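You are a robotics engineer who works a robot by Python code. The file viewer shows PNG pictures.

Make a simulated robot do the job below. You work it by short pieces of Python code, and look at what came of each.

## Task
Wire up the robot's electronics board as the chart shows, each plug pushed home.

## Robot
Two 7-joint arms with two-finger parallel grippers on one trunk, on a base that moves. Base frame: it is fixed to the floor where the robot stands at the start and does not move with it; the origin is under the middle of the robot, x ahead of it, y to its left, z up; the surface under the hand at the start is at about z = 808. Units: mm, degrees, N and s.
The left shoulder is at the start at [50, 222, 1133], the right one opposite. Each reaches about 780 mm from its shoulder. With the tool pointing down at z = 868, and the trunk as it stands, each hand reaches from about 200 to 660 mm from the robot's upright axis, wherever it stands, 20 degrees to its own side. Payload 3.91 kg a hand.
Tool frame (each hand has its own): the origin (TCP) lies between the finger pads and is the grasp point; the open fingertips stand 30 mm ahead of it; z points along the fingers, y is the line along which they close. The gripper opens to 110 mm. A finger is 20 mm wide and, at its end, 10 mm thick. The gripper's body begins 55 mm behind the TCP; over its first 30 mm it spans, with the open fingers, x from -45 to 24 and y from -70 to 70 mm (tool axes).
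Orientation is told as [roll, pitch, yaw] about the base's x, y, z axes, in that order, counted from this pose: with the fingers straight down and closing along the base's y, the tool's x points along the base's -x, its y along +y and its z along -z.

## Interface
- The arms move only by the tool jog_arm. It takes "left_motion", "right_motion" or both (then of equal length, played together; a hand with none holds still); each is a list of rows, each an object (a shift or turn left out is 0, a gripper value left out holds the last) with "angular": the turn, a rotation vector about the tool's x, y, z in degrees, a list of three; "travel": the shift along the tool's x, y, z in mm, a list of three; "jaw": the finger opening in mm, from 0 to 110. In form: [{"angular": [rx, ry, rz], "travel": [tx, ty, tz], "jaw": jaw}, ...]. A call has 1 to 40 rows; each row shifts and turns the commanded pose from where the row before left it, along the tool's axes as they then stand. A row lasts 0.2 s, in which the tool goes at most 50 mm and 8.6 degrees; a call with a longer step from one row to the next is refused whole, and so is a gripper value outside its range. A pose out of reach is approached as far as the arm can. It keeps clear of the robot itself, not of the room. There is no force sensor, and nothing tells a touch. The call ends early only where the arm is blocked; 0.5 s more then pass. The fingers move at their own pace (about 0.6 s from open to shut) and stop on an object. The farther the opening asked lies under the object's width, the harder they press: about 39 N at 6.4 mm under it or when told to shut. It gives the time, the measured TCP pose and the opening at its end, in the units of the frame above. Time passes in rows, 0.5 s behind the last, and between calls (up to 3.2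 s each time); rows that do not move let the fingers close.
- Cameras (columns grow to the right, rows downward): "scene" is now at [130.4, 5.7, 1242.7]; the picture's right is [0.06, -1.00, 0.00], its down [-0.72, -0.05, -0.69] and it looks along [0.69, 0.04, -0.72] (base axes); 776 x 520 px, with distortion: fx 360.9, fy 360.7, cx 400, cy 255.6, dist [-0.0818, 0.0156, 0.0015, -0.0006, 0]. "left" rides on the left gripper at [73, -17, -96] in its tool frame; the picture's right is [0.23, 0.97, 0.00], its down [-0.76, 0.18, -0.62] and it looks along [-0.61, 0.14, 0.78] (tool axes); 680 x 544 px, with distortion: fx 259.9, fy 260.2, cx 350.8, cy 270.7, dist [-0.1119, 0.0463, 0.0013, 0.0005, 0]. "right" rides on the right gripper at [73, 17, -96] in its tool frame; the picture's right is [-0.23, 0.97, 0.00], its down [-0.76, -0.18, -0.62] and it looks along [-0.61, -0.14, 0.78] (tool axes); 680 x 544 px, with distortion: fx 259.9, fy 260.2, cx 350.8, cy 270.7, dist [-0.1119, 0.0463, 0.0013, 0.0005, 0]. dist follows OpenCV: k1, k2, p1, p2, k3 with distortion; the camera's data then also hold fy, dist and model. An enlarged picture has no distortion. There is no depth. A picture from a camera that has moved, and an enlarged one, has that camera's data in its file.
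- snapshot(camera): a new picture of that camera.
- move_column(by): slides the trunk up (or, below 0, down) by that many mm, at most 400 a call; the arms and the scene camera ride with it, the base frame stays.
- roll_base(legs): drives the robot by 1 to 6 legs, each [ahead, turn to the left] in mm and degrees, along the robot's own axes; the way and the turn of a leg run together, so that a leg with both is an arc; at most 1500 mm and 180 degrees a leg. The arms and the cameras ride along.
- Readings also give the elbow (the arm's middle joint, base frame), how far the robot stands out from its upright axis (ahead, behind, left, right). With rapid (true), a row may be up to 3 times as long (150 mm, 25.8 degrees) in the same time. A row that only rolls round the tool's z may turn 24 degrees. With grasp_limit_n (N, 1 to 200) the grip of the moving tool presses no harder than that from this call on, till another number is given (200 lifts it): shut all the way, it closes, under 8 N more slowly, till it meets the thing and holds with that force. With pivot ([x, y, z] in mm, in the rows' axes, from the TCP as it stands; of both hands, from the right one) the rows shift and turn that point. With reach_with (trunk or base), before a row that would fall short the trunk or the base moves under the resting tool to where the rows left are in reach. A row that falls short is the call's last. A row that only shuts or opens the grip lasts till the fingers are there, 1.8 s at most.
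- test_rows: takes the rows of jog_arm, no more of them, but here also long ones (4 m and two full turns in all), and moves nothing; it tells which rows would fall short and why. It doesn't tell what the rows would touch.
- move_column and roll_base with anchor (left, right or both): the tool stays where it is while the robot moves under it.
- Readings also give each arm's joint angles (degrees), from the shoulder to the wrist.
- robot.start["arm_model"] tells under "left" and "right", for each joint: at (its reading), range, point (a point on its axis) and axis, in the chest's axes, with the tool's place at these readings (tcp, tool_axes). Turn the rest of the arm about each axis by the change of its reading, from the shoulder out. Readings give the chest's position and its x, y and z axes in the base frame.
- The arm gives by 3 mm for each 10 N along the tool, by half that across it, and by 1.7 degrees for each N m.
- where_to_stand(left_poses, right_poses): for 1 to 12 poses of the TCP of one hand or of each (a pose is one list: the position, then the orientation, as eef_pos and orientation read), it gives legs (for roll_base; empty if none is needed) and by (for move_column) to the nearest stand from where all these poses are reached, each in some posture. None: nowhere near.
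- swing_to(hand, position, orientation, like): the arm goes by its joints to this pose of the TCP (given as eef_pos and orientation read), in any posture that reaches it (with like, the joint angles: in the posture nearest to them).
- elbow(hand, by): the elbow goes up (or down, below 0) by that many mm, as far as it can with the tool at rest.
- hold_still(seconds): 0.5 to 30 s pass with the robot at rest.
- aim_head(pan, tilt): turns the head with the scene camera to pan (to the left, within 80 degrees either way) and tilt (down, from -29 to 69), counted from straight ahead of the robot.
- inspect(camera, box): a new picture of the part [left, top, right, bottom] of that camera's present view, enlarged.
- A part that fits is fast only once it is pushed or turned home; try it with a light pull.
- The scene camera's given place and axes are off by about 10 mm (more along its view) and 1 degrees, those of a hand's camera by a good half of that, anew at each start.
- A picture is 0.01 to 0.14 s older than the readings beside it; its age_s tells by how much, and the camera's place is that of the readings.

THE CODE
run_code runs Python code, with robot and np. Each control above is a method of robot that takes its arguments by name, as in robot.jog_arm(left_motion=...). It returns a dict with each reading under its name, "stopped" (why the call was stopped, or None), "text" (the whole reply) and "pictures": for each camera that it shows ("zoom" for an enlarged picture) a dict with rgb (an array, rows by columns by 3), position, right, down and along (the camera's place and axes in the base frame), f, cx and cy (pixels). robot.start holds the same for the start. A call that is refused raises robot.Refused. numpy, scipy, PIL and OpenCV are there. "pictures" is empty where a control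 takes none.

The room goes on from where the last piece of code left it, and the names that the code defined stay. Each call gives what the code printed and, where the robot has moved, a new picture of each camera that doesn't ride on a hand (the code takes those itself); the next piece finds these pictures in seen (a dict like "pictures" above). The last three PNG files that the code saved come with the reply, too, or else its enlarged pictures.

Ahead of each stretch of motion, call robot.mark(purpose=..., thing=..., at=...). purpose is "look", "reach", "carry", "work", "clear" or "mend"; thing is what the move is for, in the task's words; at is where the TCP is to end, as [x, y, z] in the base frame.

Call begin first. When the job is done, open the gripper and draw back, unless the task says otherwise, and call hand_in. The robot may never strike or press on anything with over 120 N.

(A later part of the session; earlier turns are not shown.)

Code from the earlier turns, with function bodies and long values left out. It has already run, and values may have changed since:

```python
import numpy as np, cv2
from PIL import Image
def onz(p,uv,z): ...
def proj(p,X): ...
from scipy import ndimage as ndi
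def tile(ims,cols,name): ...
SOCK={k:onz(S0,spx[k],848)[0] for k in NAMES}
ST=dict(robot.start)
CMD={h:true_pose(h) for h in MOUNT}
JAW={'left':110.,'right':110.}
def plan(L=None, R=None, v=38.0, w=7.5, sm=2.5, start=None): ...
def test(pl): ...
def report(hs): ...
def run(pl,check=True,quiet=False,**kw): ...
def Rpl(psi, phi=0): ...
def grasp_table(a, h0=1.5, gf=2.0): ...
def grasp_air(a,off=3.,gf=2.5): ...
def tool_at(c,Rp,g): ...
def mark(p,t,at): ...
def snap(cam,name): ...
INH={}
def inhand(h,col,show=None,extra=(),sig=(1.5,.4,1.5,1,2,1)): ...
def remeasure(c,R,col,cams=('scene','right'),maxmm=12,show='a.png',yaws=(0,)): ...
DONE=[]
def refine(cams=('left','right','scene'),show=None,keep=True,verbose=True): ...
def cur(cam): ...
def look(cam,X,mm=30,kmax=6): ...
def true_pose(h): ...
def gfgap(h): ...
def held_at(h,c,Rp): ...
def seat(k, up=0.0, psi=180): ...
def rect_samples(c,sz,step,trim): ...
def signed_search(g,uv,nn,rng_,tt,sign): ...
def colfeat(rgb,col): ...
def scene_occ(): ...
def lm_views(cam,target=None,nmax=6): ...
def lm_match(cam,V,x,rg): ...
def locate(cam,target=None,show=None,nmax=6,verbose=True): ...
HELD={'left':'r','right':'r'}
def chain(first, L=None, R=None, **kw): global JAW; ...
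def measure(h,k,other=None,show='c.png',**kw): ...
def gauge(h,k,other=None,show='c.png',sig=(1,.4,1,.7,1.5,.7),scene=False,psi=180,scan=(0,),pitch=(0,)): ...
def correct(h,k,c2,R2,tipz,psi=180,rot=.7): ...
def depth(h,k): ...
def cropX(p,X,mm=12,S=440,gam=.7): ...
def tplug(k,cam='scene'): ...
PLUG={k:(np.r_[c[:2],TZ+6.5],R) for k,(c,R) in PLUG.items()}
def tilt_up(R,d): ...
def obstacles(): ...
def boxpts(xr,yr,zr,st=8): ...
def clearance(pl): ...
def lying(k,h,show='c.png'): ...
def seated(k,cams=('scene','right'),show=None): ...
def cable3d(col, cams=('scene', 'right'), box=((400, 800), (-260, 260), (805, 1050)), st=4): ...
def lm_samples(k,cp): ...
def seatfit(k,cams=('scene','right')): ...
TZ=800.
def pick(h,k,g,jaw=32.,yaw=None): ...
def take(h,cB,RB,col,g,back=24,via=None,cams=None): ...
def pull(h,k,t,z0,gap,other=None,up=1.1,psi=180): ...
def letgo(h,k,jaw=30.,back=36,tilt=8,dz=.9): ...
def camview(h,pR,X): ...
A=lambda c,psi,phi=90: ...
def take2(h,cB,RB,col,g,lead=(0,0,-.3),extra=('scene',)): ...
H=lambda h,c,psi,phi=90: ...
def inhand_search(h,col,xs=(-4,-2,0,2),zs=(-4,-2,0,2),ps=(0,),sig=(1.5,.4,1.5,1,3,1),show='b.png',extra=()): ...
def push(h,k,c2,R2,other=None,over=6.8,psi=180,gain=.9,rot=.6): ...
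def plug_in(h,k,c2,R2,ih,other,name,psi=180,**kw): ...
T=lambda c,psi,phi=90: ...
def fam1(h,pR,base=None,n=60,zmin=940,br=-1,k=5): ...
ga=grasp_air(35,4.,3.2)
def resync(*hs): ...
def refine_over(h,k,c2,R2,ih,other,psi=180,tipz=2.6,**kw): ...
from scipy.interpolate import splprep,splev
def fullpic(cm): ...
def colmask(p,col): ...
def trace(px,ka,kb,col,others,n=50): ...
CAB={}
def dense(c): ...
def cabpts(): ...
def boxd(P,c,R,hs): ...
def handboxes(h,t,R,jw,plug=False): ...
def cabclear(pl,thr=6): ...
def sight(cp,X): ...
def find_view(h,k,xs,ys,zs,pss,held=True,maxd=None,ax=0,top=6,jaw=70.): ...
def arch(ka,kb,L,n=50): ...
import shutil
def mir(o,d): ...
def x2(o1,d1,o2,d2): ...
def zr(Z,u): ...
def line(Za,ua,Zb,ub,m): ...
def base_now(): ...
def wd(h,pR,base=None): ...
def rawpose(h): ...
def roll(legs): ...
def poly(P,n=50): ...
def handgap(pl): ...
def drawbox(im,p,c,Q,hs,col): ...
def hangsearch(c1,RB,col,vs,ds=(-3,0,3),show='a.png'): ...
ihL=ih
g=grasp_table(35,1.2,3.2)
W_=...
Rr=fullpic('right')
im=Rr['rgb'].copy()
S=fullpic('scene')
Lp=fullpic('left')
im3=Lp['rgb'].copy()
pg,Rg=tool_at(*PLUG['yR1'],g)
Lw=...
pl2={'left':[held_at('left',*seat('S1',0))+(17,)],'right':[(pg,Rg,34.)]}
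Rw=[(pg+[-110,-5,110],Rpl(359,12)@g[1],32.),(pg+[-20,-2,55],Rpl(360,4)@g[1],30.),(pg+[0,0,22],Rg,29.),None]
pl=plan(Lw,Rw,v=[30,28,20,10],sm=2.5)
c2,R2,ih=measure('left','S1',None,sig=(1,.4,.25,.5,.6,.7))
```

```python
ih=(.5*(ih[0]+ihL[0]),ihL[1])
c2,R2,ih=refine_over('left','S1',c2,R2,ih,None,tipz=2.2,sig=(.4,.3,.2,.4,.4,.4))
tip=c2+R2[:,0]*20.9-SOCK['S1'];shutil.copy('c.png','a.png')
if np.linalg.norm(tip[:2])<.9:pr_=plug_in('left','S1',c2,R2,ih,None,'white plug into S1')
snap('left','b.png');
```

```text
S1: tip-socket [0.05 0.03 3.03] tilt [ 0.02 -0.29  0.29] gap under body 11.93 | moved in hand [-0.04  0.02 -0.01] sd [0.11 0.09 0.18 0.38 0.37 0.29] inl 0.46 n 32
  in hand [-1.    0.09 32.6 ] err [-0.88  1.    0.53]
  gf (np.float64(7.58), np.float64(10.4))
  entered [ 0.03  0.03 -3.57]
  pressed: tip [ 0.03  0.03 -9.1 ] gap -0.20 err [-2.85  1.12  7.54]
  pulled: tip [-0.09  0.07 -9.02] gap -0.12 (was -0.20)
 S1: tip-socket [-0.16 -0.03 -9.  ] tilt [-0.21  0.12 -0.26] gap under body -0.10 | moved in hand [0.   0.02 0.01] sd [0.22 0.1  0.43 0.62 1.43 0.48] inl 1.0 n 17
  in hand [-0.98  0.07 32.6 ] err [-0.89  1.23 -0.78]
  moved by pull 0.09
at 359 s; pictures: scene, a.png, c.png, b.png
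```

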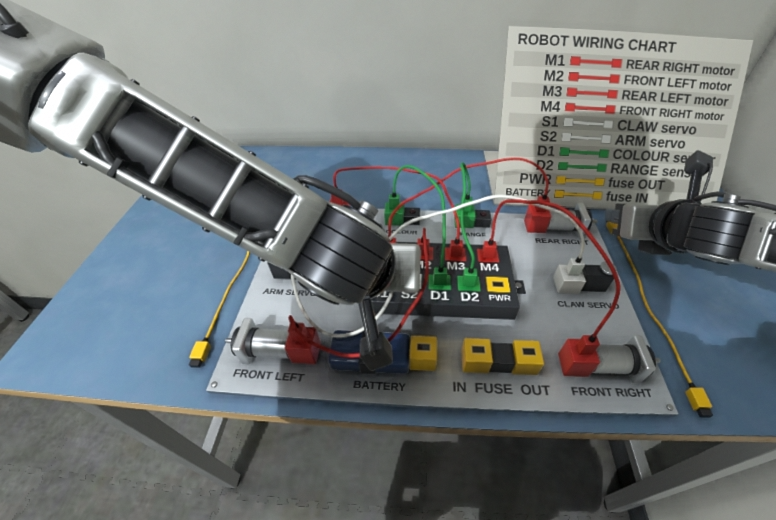

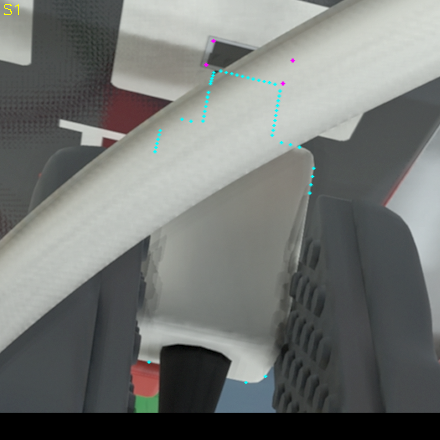

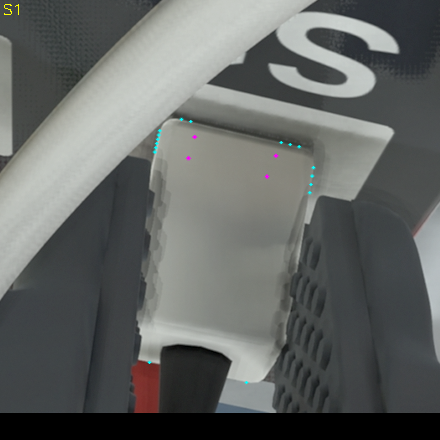

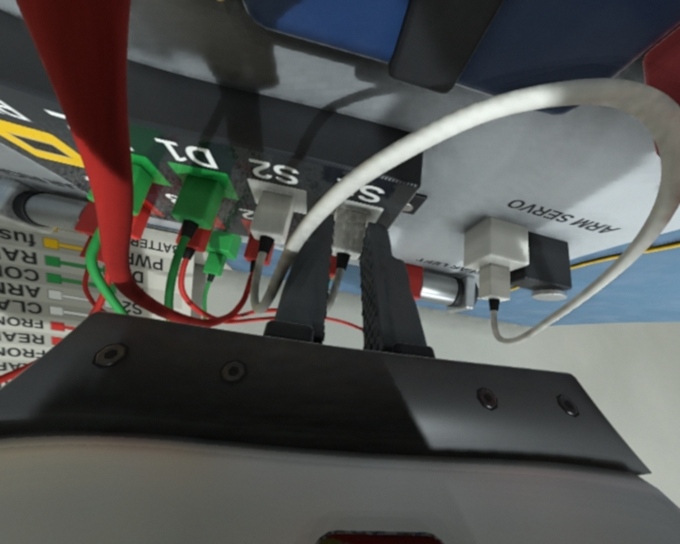

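```python
def both(a,b):
    n=max(len(x) for x in list(a.values())+list(b.values()));return {h:o+[o[-1]]*(n-len(o)) for h,o in {**a,**b}.items()}
def pickrows(h,k,g,jaw,zerr=None):
    c,Rp=lying(k,h,'b.png');e=true_pose(h)[0]-CMD[h][0];c=np.r_[c[:2]-e[:2],TZ+6.5+.6-e[2]];pg,Rg=tool_at(c,Rp,g)
    assert np.linalg.norm(pg-CMD[h][0])<40 and np.linalg.norm((pg-CMD[h][0])[:2])<12
    pl=plan(**{'L' if h=='left' else 'R':[(pg,Rg,jaw)]},v=12,sm=1.5);pl[h]+=[(pg,Rg,jaw),(pg,Rg,5.),(pg,Rg,5.)];print(' err',e);return pl
def picked(h,col,g):
    INH[h]=(-g[1].T@g[0],g[1].T);HELD[h]=col
    ih=inhand_search(h,col,xs=(-2,0,2,4),zs=(-.5,),sig=(1.5,.4,.4,.3,.5,.7),show='c.png');INH[h]=ih;print('  gf',gfgap(h))
locate('right',verbose=False);g=grasp_table(35,1.2,3.4)
pr=pickrows('right','yR1',g,27.)
t,R=CMD['left'];t=t-[0,0,1.2];op=[(t,R,25.),(t,R,25.)];bk=(t-R[:,2]*30+[0,2,12],tilt_up(R,4),25.)
Lw=[bk,tool_at([455,75,960],Rpl(168,84),ga)+(34.,),tool_at([475,50,1045],Rpl(62,88),ga)+(50.,)]
HELD.pop('left',None)
plL=chain({'left':op},Lw,None,v=[22,32,36],sm=2.5);pl=both(plL,pr);clearance(pl);cabclear(pl,8);print(test(pl))
```

```text
yR1 [ 651.83 -329.68  807.  ] shift [-0.19  0.1   0.  ] yaw 0.4 inl 0.78
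 err [-0.11 -0.9  -0.89]
 clear left 23 {'finger': (7.7, 1, [477, 83, 846]), 'body': (49.6, 1, [402, 121, 922]), 'cam': (41.9, 2, [352, 67, 881])}
 clear right 23 {'finger': (4.1, 23, [649, -310, 804]), 'body': (9.9, 23, [531, -273, 853]), 'cam': (106.7, 4, [579, -315, 944])}
 cables left 23 {('finger', 'S2'): (-7.6, 2, [439, 44, 908]), ('rail', 'M2'): (-3.0, 1, [425, 11, 910]), ('rail', 'S2'): (-2.9, 1, [425, 51, 908]), ('cam', 'M2'): (-7.5, 1, [347, 62, 889])}
 cables right 23 {}
every row is in reach
at 359 s; pictures: scene, b.png
```

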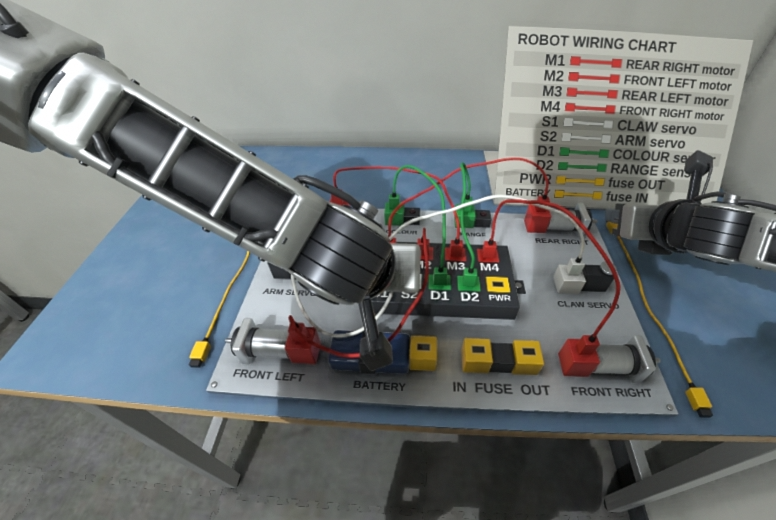

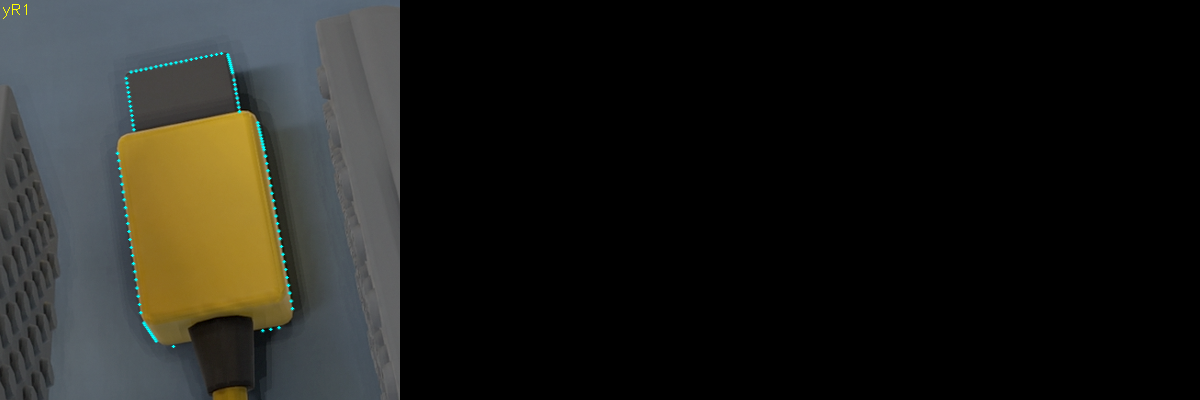

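```python
plL=chain({'left':op+op[:1]},Lw,None,v=[22,32,36],sm=2.5);pl=both(plL,pr);DONE.append('S1')
mark('reach','yellow lead for PWR - fuse OUT',pr['right'][-1][0]);run(pl)
locate('right',verbose=False);picked('right','y',g);snap('left','a.png');
```

```text
rows 24 t 364.5 chest z 1132.5
 left: cmd [ 480.75   60.82 1066.95] err [-3.14 -0.97  1.24] rot [-0.05  0.23 -0.13] eef-err [-1.85  0.08  0.15] gap 49.9 q [105  32 -95  83 133 -82 -68] elb [ 331  364 1201]
 right: cmd [ 630.23 -328.94  828.09] err [ 0.02 -1.14  0.33] rot [-0.12 -0.03 -0.15] eef-err [-0.33 -0.86 -0.09] gap 15.9 q [  73   55 -104   86   14  -30  -95] elb [ 253 -455 1075]
   45 0.82 [-4.32 -0.1  29.93] pitch [-0.08  0.13  0.28]
   32 0.71 [-3.2 -0.1 31.5] pitch [0.06 0.04 0.39]
   12 0.43 [-5.35 -0.1  28.03] pitch [-0.08 -0.08  0.01]
   6 0.23 [-2.13 -0.15 33.02] pitch [0.08 0.02 0.27]
  gf (np.float64(3.76), np.float64(11.71))
at 365 s; pictures: scene, c.png, a.png
```

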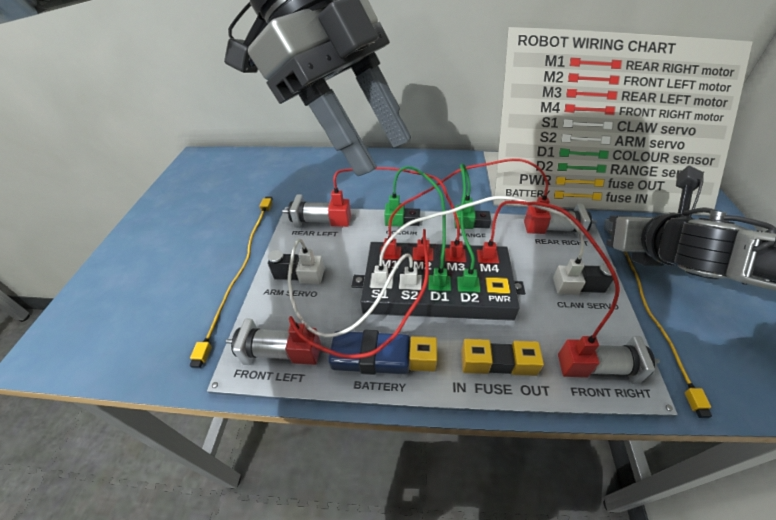

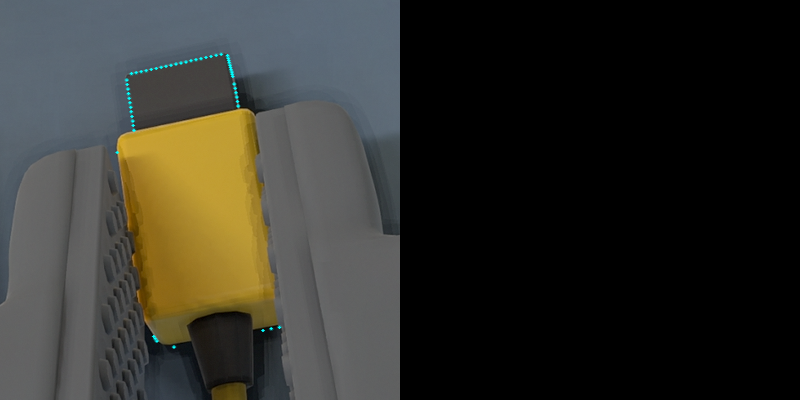

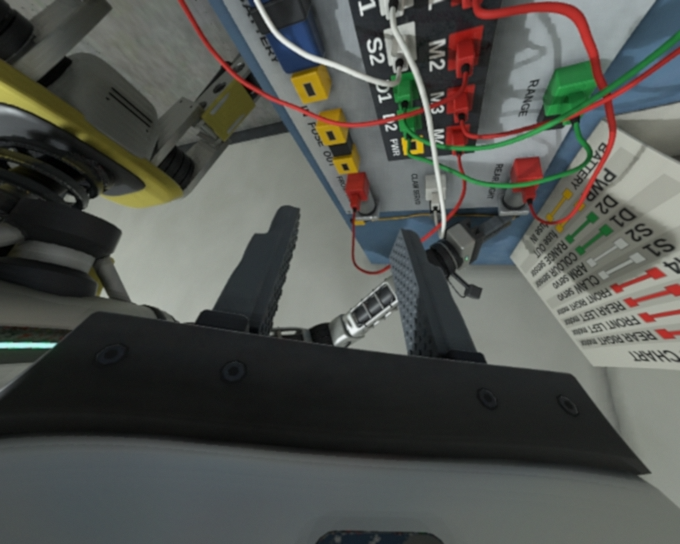

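```python
locate('scene',verbose=False);locate('left',verbose=False)
def trace2(px,ka,kb,cam,px2,n=50,zmax=1040):
    S=fullpic('scene');p=fullpic(cam);a,b=SOCK[ka]+[0,0,33],SOCK[kb]+[0,0,33];px=np.vstack([proj(S,a),px,proj(S,b)])
    u=np.array(splev(np.linspace(0,1,n),splprep(px.T,s=0,k=2)[0])).T;zs=np.arange(835,zmax,2.);X=np.stack([onz(S,u,z) for z in zs],1)
    q=np.array(splev(np.linspace(0,1,300),splprep(np.array(px2,float).T,s=0,k=2)[0])).T;uv=proj(p,X.reshape(-1,3));C=np.minimum(np.sqrt(((uv[:,None]-q[None])**2).sum(2)).min(1),7).reshape(X.shape[:2])
    C[0]+=np.abs(zs-a[2])*5;C[-1]+=np.abs(zs-b[2])*5;D=C[0];bp=[]
    for i in range(1,n):
        T=D[None,:]+.012*((X[i][:,None]-X[i-1][None])**2).sum(2);bp.append(T.argmin(1));D=T.min(1)+C[i]
    j=D.argmin();o=[X[-1,j]]
    for i in range(n-2,-1,-1):j=bp[i][j];o.append(X[i,j])
    o=ndi.gaussian_filter1d(np.array(o[::-1]),1,axis=0,mode='nearest');print(ka,kb,'length %.0f'%np.linalg.norm(np.diff(o,axis=0),axis=1).sum());print(o[::4].round().astype(int).tolist());return o
CAB['S1']=trace2([(384,240),(395,223),(420,213),(455,207),(490,199),(525,198),(555,205),(578,218),(586,235)],'S1','CLAW','left',[(392,15),(400,35),(415,65),(430,110),(437,160),(441,210),(443,238),(436,210)])
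CAB['M4']=trace([(494,225),(500,209),(515,201),(545,201),(575,211),(600,235),(614,265),(616,295),(605,322)],'M4','FR','r',['left'],zmax=1010)
ims=[]
for k in['S1','S2','CLAW','ARM']:
    try:ims+=seatfit(k,('scene','left') if k!='ARM' else ('scene',))
    except Exception as e:print(k,e)
tile(ims,4,'a.png')
ph,ps=10,395
Rw=[H('right',[646,-331,842],360,0),H('right',[575,-338,970],357,20),H('right',[520,-345,1100],355,28),H('right',[495,-330,1240],360,22),H('right',[485,-195,1298],ps-12,ph),H('right',[470,-15,1282],ps,ph)]
pl=plan(None,Rw,v=[18,38,35,35,30,24],sm=4.5);clearance(pl);print(test(pl))
```

```text
S1 CLAW length 369
[[487, 61, 875], [495, 57, 904], [507, 42, 927], [514, 17, 937], [516, -11, 943], [518, -37, 949], [519, -63, 957], [519, -89, 963], [522, -117, 960], [525, -146, 952], [526, -177, 938], [523, -202, 913], [517, -210, 880]]
M4 FR length 341
[[541, -90, 875], [544, -90, 907], [527, -96, 947], [504, -111, 973], [488, -128, 983], [469, -143, 991], [450, -155, 992], [430, -164, 989], [413, -170, 982], [399, -177, 969], [392, -184, 946], [388, -188, 918], [386, -187, 888]]
  S1 offset from flush [ 0.42 -0.23 -0.13] sd [0.18 0.06 0.08] inl 0.99
  S2 offset from flush [ 0.16 -0.26 -0.22] sd [0.16 0.06 0.06] inl 0.83
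  CLAW offset from flush [ 0.14  0.09 -0.72] sd [0.2  0.09 0.1 ] inl 0.9
  ARM offset from flush [-0.13  0.21 -0.33] sd [0.5  0.21 0.43] inl 0.96
 clear right 31 {'finger': (6.3, 1, [649, -347, 806]), 'body': (11.7, 1, [531, -273, 855]), 'cam': (108.8, 1, [579, -316, 946])}
every row is in reach
at 365 s; pictures: scene, a.png
```

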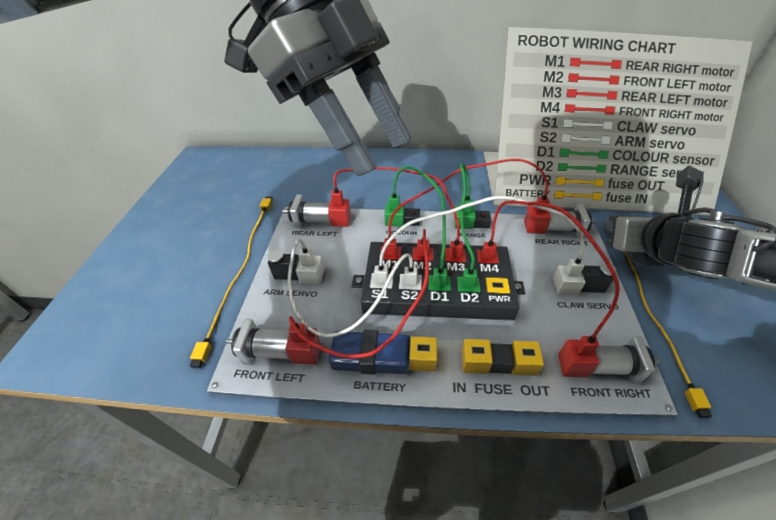

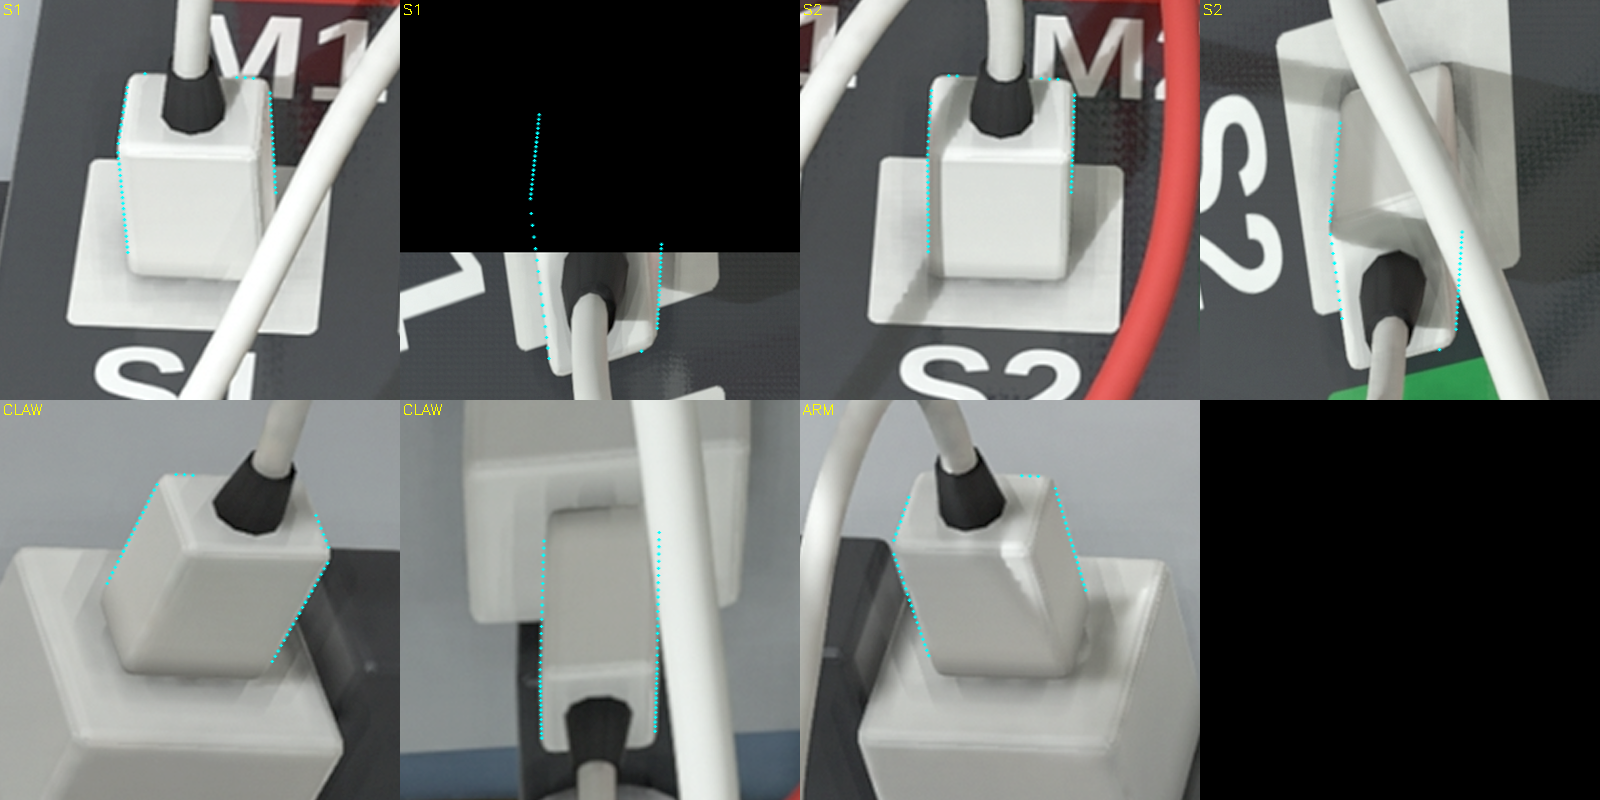

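```python
Rw=[H('right',[646,-331,842],360,0),H('right',[575,-338,970],357,20),H('right',[520,-345,1100],355,28),H('right',[495,-335,1250],360,20),H('right',[485,-200,1312],ps-12,ph),H('right',[478,-110,1308],ps-5,ph),H('right',[470,-15,1282],ps,ph)]
pl=plan(None,Rw,v=[18,38,35,35,30,26,20],sm=4.5)
mark('carry','yellow lead for PWR - fuse OUT',Rw[-1][0]);run(pl);snap('left','a.png');
```

```text
rows 32 t 371.4 chest z 1132.1
 right: cmd [ 455.13  -25.44 1306.18] err [-0.54  1.53 -1.69] rot [-0.11  0.16 -0.15] eef-err [-1.53  0.64 -1.98] gap 15.9 q [ 134   30  -83   95  104  -77 -140] elb [ 267 -353 1319]
at 371 s; pictures: scene, a.png
```

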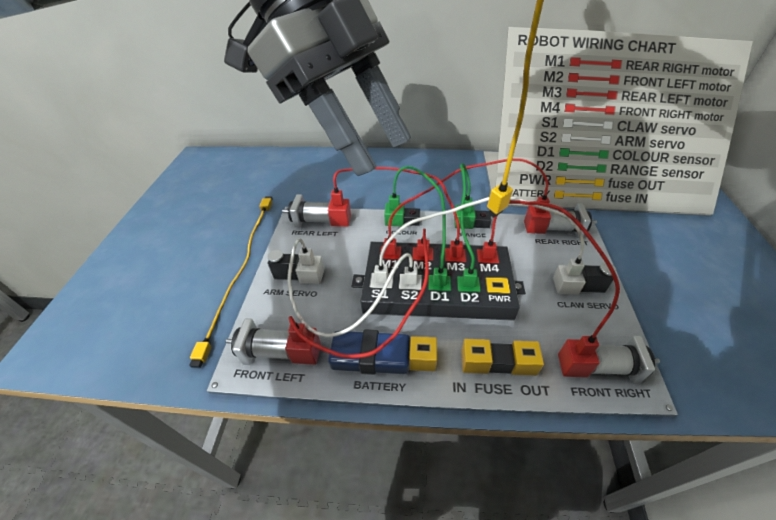

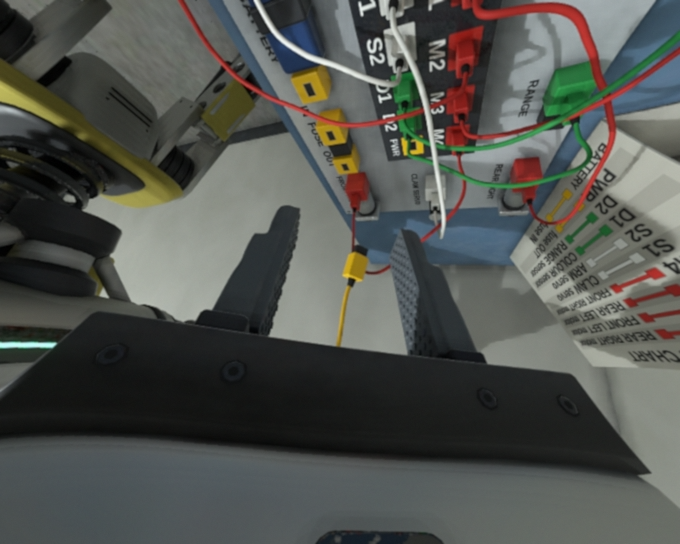

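```python
locate('scene',verbose=False);locate('left',verbose=False);snap('scene','a.png');snap('left','b.png')
cB,RB=remeasure(np.array([415,-58,1020.]),Rpl(35,90),'y',cams=('scene','left'),maxmm=28,show='c.png',yaws=(-15,0,15))
```

```text
blob [ 416.43  -58.11 1020.  ] [0.04 0.04] [0.84, 0.95]
 plug [ 416.28  -58.06 1020.3 ] nose [ 0.06  0.01 -1.  ] top-face yaw 39.3 inl 0.82 sd [0.04 0.03 0.04 0.41 0.16 0.17]
at 374 s; pictures: a.png, b.png, c.png
```

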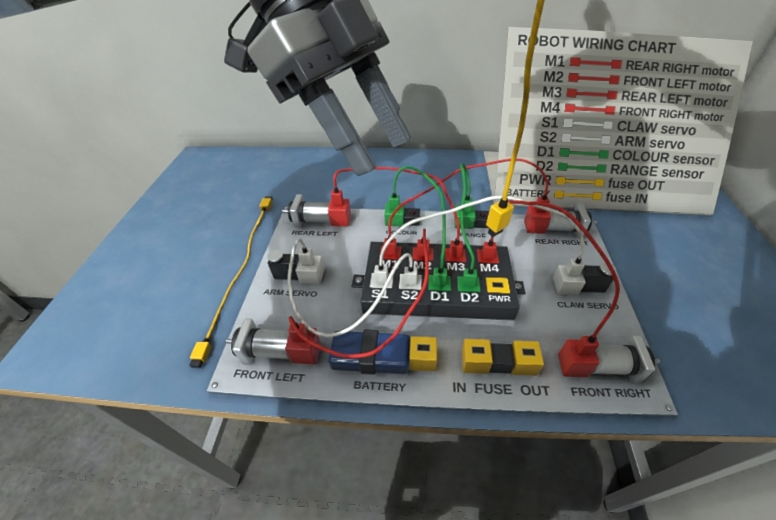

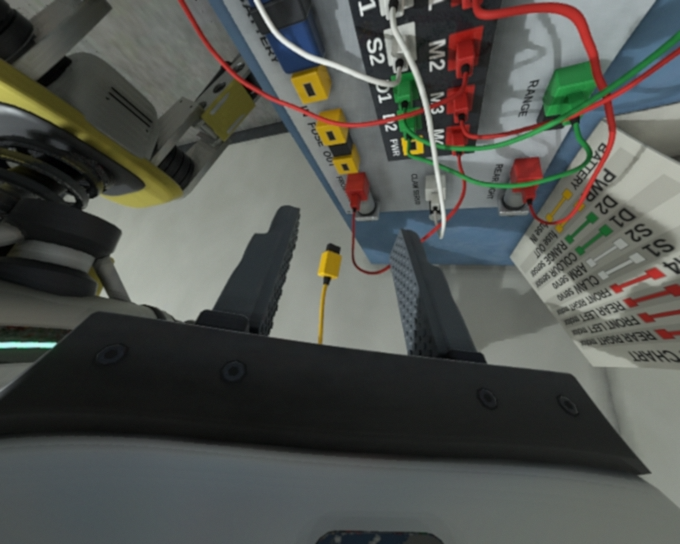

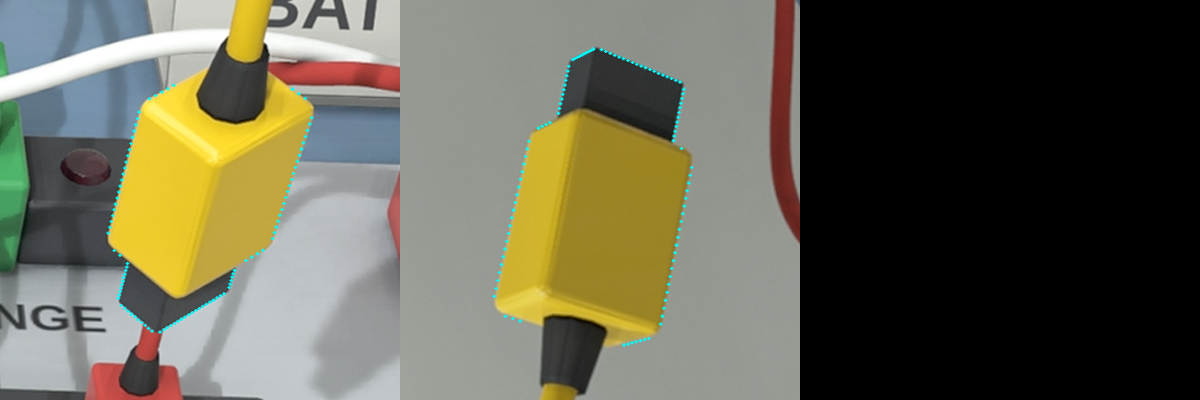

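```python
ga2=grasp_air(35,4.,4.5);cB0=cB.copy()
mark('reach','other plug of the yellow lead',tool_at(cB,RB,ga2)[0])
cB,RB=take('left',cB,RB,'y',ga2,back=22);print(cB-cB0)
if np.linalg.norm(cB-cB0)<4:take2('left',cB,RB,'y',ga2,lead=(0,0,-.2))
```

```text
clear left 6 {'finger': (155.1, 6, [456, -66, 1025]), 'body': (215.5, 6, [472, -10, 1088]), 'cam': (196.6, 6, [532, 34, 1068])}
rows 6 t 376.0 chest z 1133.6
 left: cmd [ 441.99  -36.18 1053.72] err [-2.33 -1.3  -0.27] rot [0.09 0.01 0.27] eef-err [-2.79  0.58 -1.02] gap 42.9 q [103  14 -94  77 134 -85 -80] elb [ 361  277 1197]
 blob [ 412.96  -57.35 1020.15] [0.13 0.13] [0.87, 0.94]
 plug [ 412.87  -57.38 1020.26] nose [ 0.04  0.01 -1.  ] top-face yaw 38.7 inl 0.86 sd [0.03 0.02 0.04 0.26 0.16 0.11]
[-3.41  0.68 -0.04]
rows 7 t 377.8 chest z 1133.6
 left: cmd [ 423.88  -48.99 1043.96] err [-0.66  0.93  1.22] rot [0.07 0.16 0.29] eef-err [-0.88  1.09  0.24] gap 15.8 q [102  14 -94  80 133 -83 -77] elb [ 367  273 1191]
  expected [ 2.46  0.44 27.86]
  in hand [ 2.4  -0.32 27.81] 0.87 gf (np.float64(5.83), np.float64(4.94))
at 378 s; pictures: scene, a.png, b.png
```

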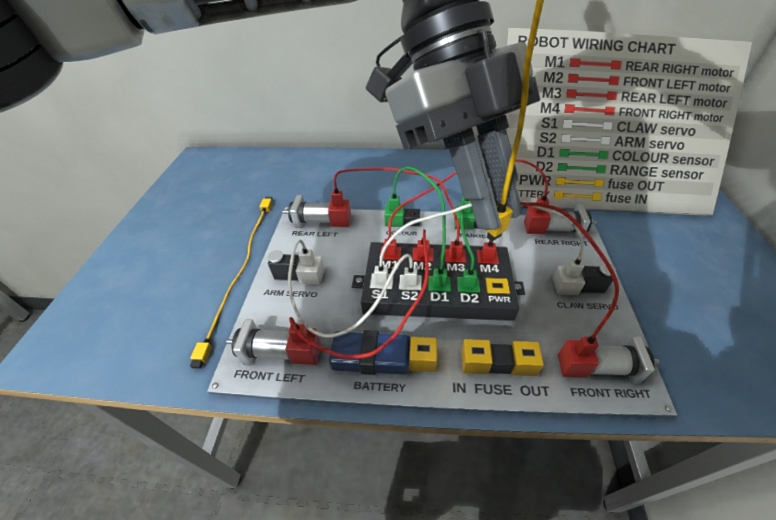

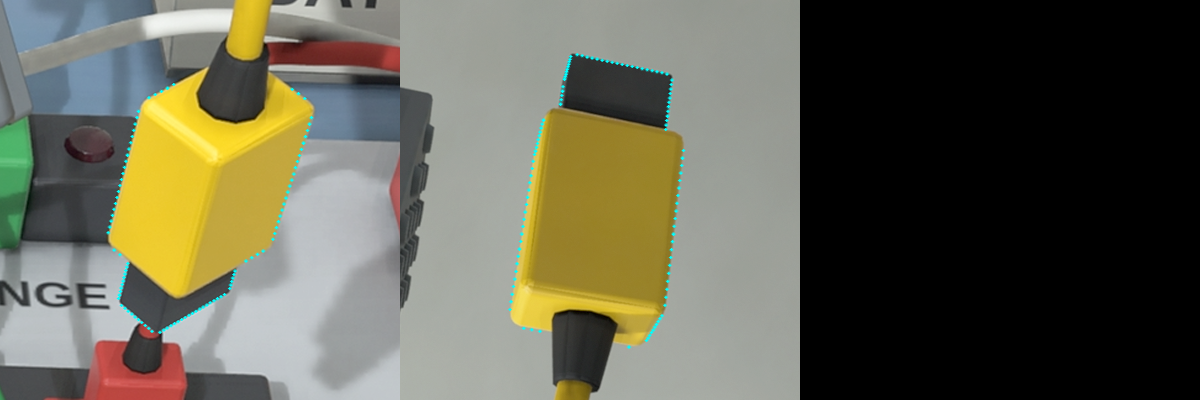

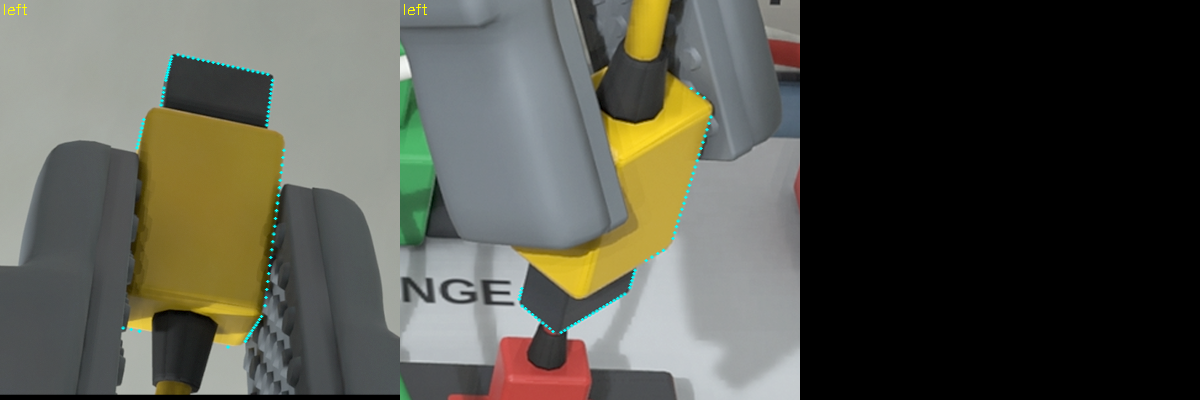

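```python
find_view('left','PWR',range(400,600,15),range(-10,80,15),(950,970,990,1010),range(40,140,10),held=True,top=10,maxd=200,ax=0)
Rw=[H('right',[490,-60,1185],340,45),H('right',[482,-90,1085],265,80),H('right',[455,-85,1000],186,90),H('right',[468,-92,925],180),H('right',SOCK['PWR']+[-4,2,48],180),held_at('right',*seat('PWR',12.8))]
pl=plan(None,Rw,v=[36,38,36,28,20,10],sm=2.5);clearance(pl);cabclear(pl,15);print(test(pl))
pl2={'right':[held_at('right',*seat('PWR',0))+(17,)]};cabclear(pl2,15);clearance(pl2)
```

```text
([535, 65, 950], 50, 9, 'elev 29 az -114 dist 332', array([393., 217.]))
   ([595, 35, 950], 70, 12, 'elev 30 az -119 dist 331', array([292., 198.]))
   ([535, 65, 950], 40, 12, 'elev 30 az -118 dist 328', array([418., 216.]))
   ([415, 50, 950], 130, 15, 'elev 30 az -56 dist 326', array([305., 199.]))
   ([550, 50, 950], 50, 12, 'elev 30 az -118 dist 326', array([377., 212.]))
   ([595, 35, 950], 80, 10, 'elev 30 az -115 dist 325', array([268., 187.]))
   ([580, 35, 950], 70, 11, 'elev 30 az -116 dist 325', array([304., 198.]))
   ([400, 35, 950], 130, 18, 'elev 30 az -51 dist 324', array([323., 202.]))
   ([520, 65, 950], 40, 10, 'elev 30 az -115 dist 322', array([430., 213.]))
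   ([535, 50, 950], 50, 10, 'elev 31 az -115 dist 320', array([389., 210.]))
 clear right 40 {'finger': (12.7, 39, [482, -80, 864]), 'body': (56.9, 40, [424, -155, 917]), 'cam': (64.6, 40, [339, -104, 895])}
 cables right 40 {('rail', 'M4'): (-0.6, 36, [451, -154, 993]), ('body', 'M4'): (0.9, 37, [446, -157, 992])}
every row is in reach
 cables right 1 {('body', 'M4'): (6.6, 1, [433, -163, 990])}
 clear right 1 {'finger': (5.1, 1, [475, -117, 844]), 'body': (49.7, 1, [424, -155, 904]), 'cam': (53.8, 1, [339, -104, 882])}
at 378 s; pictures: scene
```

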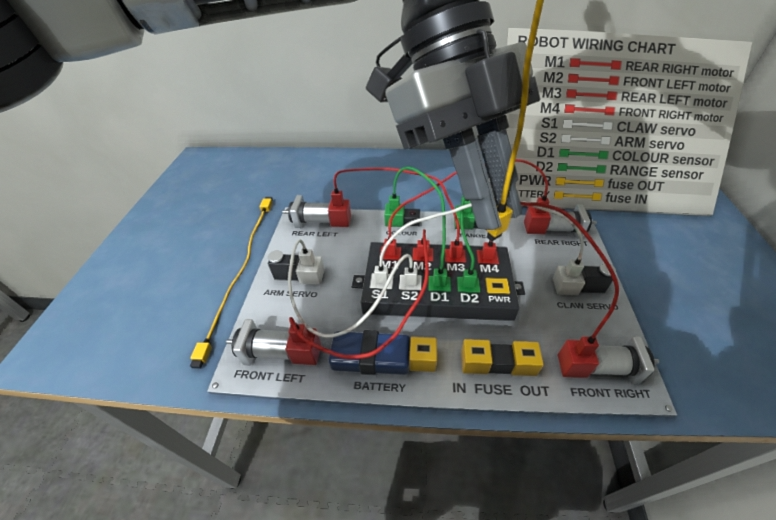

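```python
Rw=[H('right',[488,-62,1185],340,45),H('right',[475,-92,1085],265,80),H('right',[440,-82,1000],186,90),H('right',[458,-88,925],180),H('right',SOCK['PWR']+[-7,3,48],180),held_at('right',*seat('PWR',12.8))]
Lw=[H('left',[415,0,1015],55),H('left',[415,55,990],90),H('left',[415,68,968],120),H('left',[416,56,957],130),H('left',[418,52,954],130)]
pl=plan(Lw,Rw,v=[36,38,36,28,20,10],sm=2.5);clearance(pl);cabclear(pl,10);handgap(pl);print(test(pl))
print([round(np.linalg.norm((a[0]+a[1]@INH['left'][0])-(b[0]+b[1]@INH['right'][0]))) for a,b in zip(pl['left'],pl['right'])])
cv=camview('left',Lw[-1],SOCK['PWR']+[0,0,8]);print(cv,sight(cv[-1],SOCK['PWR']+[0,0,8]))
```

```text
clear left 41 {'finger': (93.1, 39, [430, 68, 949]), 'body': (133.7, 41, [414, 121, 1010]), 'cam': (113.8, 39, [339, 154, 986])}
 clear right 41 {'finger': (12.6, 40, [482, -79, 864]), 'body': (56.9, 41, [424, -155, 917]), 'cam': (64.6, 41, [339, -104, 895])}
 cables left 41 {}
 cables right 41 {('rail', 'M4'): (2.9, 37, [449, -155, 992]), ('body', 'M4'): (2.6, 38, [444, -158, 991])}
 hands 20 at row 2
every row is in reach
[269, 263, 252, 242, 232, 223, 214, 207, 201, 196, 191, 187, 184, 182, 180, 179, 178, 179, 180, 182, 182, 181, 177, 173, 169, 166, 163, 161, 159, 157, 156, 154, 151, 151, 155, 162, 170, 178, 184, 187, 189]
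('uv', array([303., 198.]), 'blocked', False, 'elev 30 az -56 dist 327', 'cam', array([ 330.,  137., 1011.])) 15.001725836166333
at 378 s; pictures: scene
```

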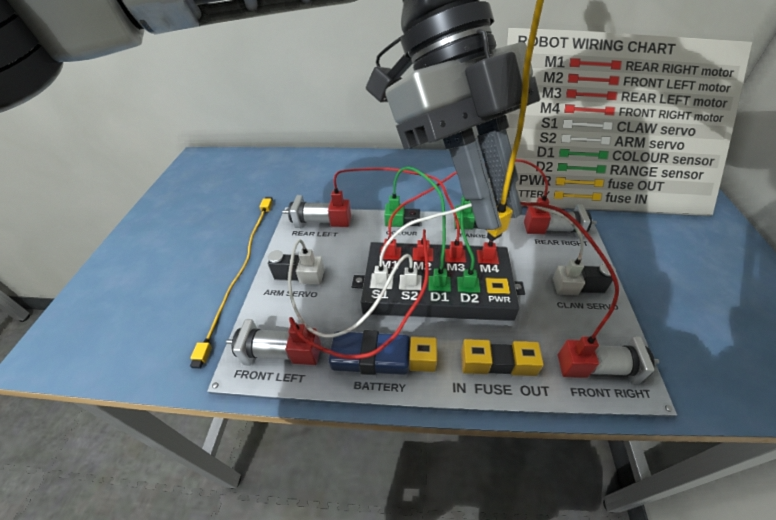

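```python
Rw[0]=H('right',[485,-85,1195],340,45);Rw[1]=H('right',[475,-100,1085],265,80)
pl=plan(Lw,Rw,v=[36,38,36,28,20,10],sm=2.5);handgap(pl)
mark('carry','yellow plug to PWR',Rw[-1][0]);run(pl)
c2,R2,ih=measure('right','PWR','left',scan=(-3,-1.5,0,1.5,3),sig=(1.2,.7,1.2,1.,2,1.));snap('right','a.png');snap('left','b.png');
```

```text
hands 21 at row 1
rows 41 t 386.7 chest z 1134.6
 left: cmd [409.4   63.14 978.1 ] err [-0.35  0.81 -0.6 ] rot [0.08 0.17 0.11] eef-err [-2.2   1.26  1.7 ] gap 15.8 q [ 117   44 -119  133   72  -42   47] elb [ 281  418 1231]
 right: cmd [465.97 -98.27 885.34] err [-0.44  0.93 -1.49] rot [-0.32  0.42 -0.11] eef-err [-0.17  0.17 -0.94] gap 15.9 q [ 104   27 -126  122   48  -65  110] elb [ 345 -342 1193]
 PWR: tip-socket [ 0.4  -0.12  1.44] tilt [-0.7   2.2  -0.31] gap under body 10.33 | moved in hand [ 0.89  0.12 -1.06] sd [0.1  0.1  0.47 0.52 1.37 0.32] inl 0.81 n 93
  in hand [-4.69 -0.22 31.27] err [ 0.3   0.43 -1.44]
at 387 s; pictures: scene, c.png, a.png, b.png
```

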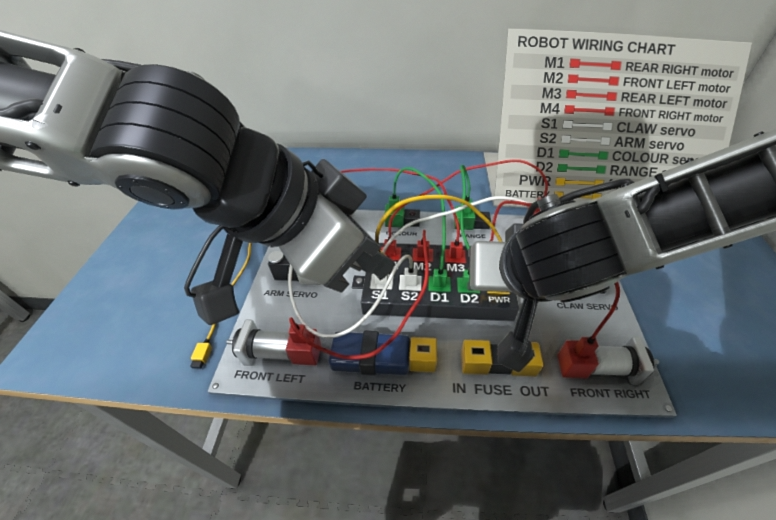

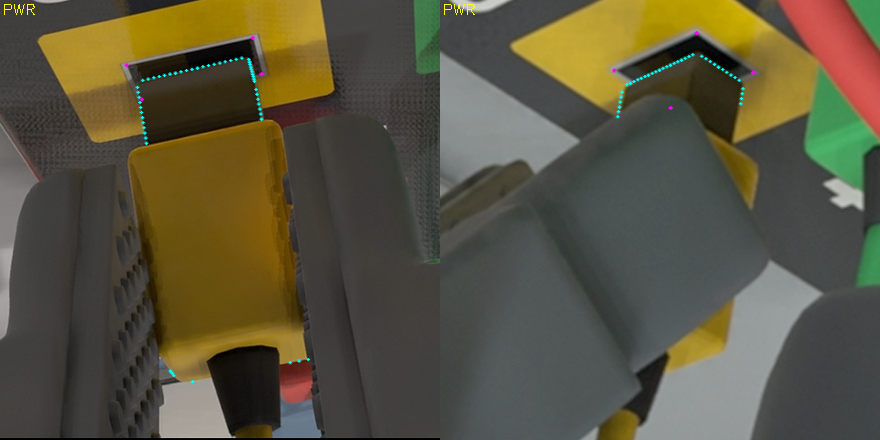

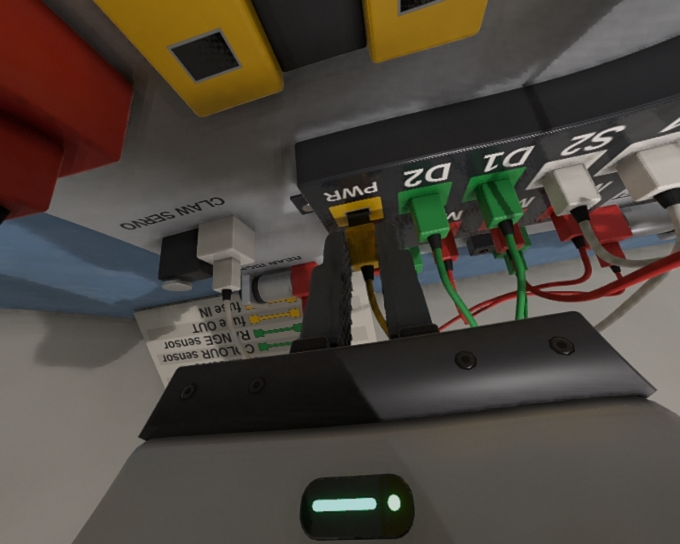

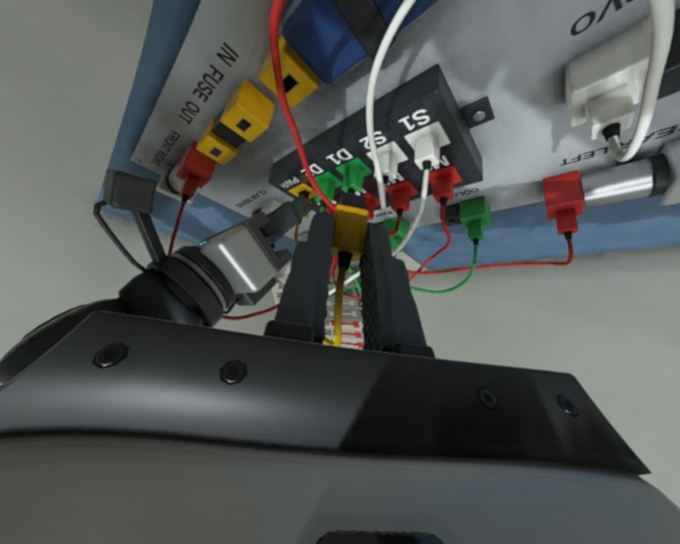

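```python
c2,R2,ih=measure('right','PWR','left',scan=(0,1.5),sig=(1.2,.7,1.2,.5,.5,.7),show='a.png')
tip=c2+R2[:,0]*20.9-SOCK['PWR']
if np.linalg.norm(tip[:2])<1.1:pr_=plug_in('right','PWR',c2,R2,ih,'left','yellow plug into PWR')
```

```text
PWR: tip-socket [ 0.56 -0.11  1.45] tilt [-0.67  0.56 -0.13] gap under body 10.34 | moved in hand [ 0.87  0.12 -0.61] sd [0.07 0.1  0.2  0.39 0.48 0.31] inl 0.86 n 91
  in hand [-4.33 -0.23 30.99] err [ 0.31  0.42 -1.45]
  gf (np.float64(4.59), np.float64(12.3))
  entered [ 0.19  0.13 -3.28]
  pressed: tip [ 0.26  0.1  -9.34] gap -0.44 err [-0.94  0.46  5.31]
  pulled: tip [ 0.13  0.08 -9.22] gap -0.32 (was -0.44)
 PWR: tip-socket [ 0.2   0.26 -9.16] tilt [0.09 0.05 0.  ] gap under body -0.26 | moved in hand [-0.07 -0.14 -0.04] sd [0.17 0.12 0.33 0.67 1.4  0.48] inl 1.0 n 12
  in hand [-4.4  -0.09 30.96] err [ 0.33  0.32 -2.8 ]
  moved by pull 0.12
at 390 s; pictures: scene, a.png, c.png
```

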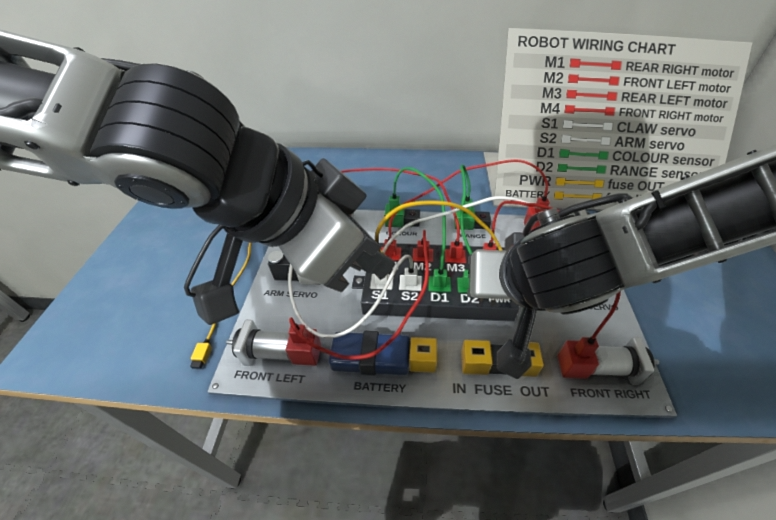

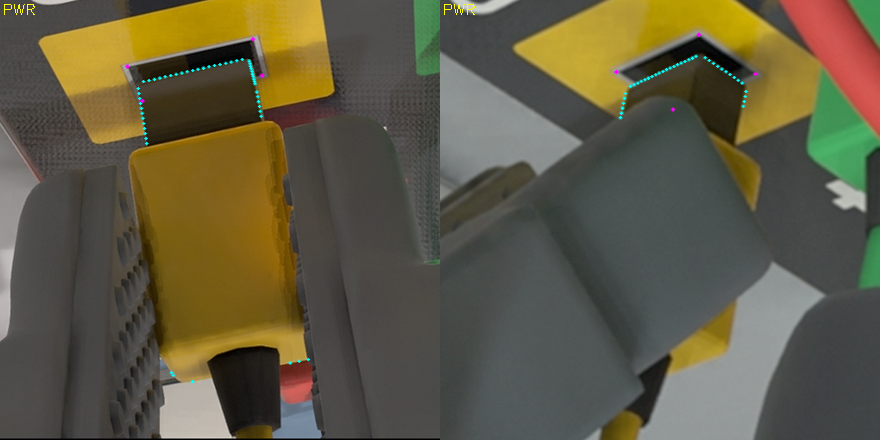

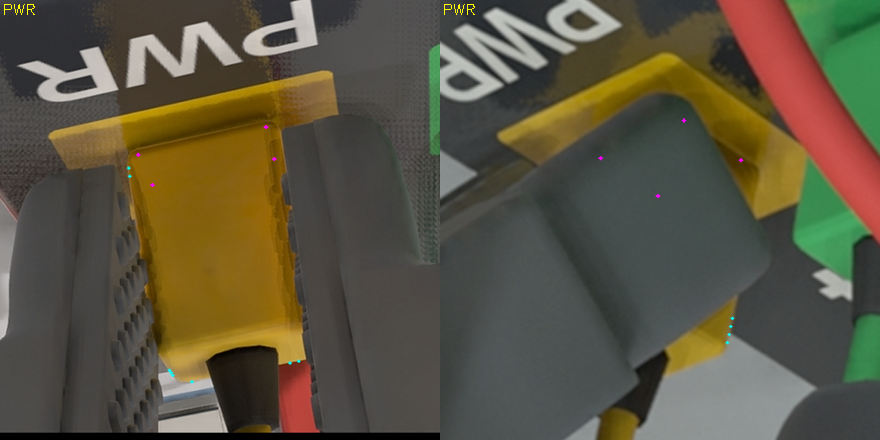

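```python
print(ST['time'],DONE,HELD,JAW);report(CMD)
t,R=CMD['right'];t=t-[0,0,1.2];op=[(t,R,25.),(t,R,25.)];bk=(t-R[:,2]*36+[0,2,10],tilt_up(R,4),25.)
vw=tool_at([462,-255,1045],Rpl(268,88),ga)+(55.,);cv=camview('right',vw,SOCK['FOUT']+[0,0,6]);print(cv,sight(cv[-1],SOCK['FOUT']+[0,0,6]))
Rw=[bk,tool_at([425,-88,975],Rpl(184,84),ga)+(32.,),tool_at([425,-125,1048],Rpl(215,86),ga)+(45.,),vw,None,None]
Lw=[None,None,H('left',[410,42,956],140),H('left',[396,-45,948],172),H('left',SOCK['FOUT']+[0,8,62],180),held_at('left',*seat('FOUT',13.2))]
HELD.pop('right',None)
pl=chain({'right':op},Lw,Rw,v=[22,34,36,36,28,12],sm=2.5);clearance(pl);cabclear(pl,10);handgap(pl);print(test(pl))
pl2={'left':[held_at('left',*seat('FOUT',0))+(17,)]};cabclear(pl2,15);clearance(pl2)
print(test({'left':pl['left']+[held_at('left',*seat('FOUT',-7))+(5.,)],'right':pl['right']+pl['right'][-1:]}))
```

```text
390.2 ['RR', 'M1', 'M3', 'RL', 'M2', 'FL', 'FR', 'M4', 'RNG', 'D2', 'COL', 'D1', 'S2', 'ARM', 'CLAW', 'S1'] {'right': 'y', 'left': 'y'} {'left': 5.0, 'right': 5.0}
 left: cmd [409.4   63.14 978.1 ] err [-0.24  1.07  0.57] rot [-0.16  0.03  0.14] eef-err [-1.    0.36  0.6 ] gap 15.8 q [ 117   44 -119  133   72  -42   47] elb [ 281  418 1231]
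 right: cmd [465.19 -98.51 875.87] err [ 0.33  0.32 -2.8 ] rot [-0.06  0.31 -0.06] eef-err [-0.39  0.31 -4.37] gap 15.9 q [ 102   27 -126  121   44  -65  112] elb [ 345 -346 1180]
('uv', array([420., 124.]), 'blocked', False, 'elev 44 az 103 dist 374', 'cam', array([ 446., -385., 1105.])) 14.461271022146393
 clear right 27 {'finger': (7.1, 2, [475, -121, 846]), 'body': (49.5, 1, [423, -156, 906]), 'cam': (55.3, 1, [338, -105, 883])}
 clear left 27 {'finger': (20.4, 27, [381, -110, 859]), 'body': (62.6, 27, [343, -179, 930]), 'cam': (95.8, 27, [257, -118, 896])}
 cables right 27 {('body', 'M4'): (3.7, 4, [435, -162, 990]), ('rail', 'M4'): (2.8, 5, [441, -159, 991])}
 cables left 27 {}
 hands 65 at row 7
every row is in reach
 cables left 1 {}
 clear left 1 {'finger': (7.2, 1, [381, -110, 846]), 'body': (51.8, 1, [350, -179, 921]), 'cam': (82.6, 1, [257, -118, 883])}
every row is in reach
at 390 s; pictures: scene
```

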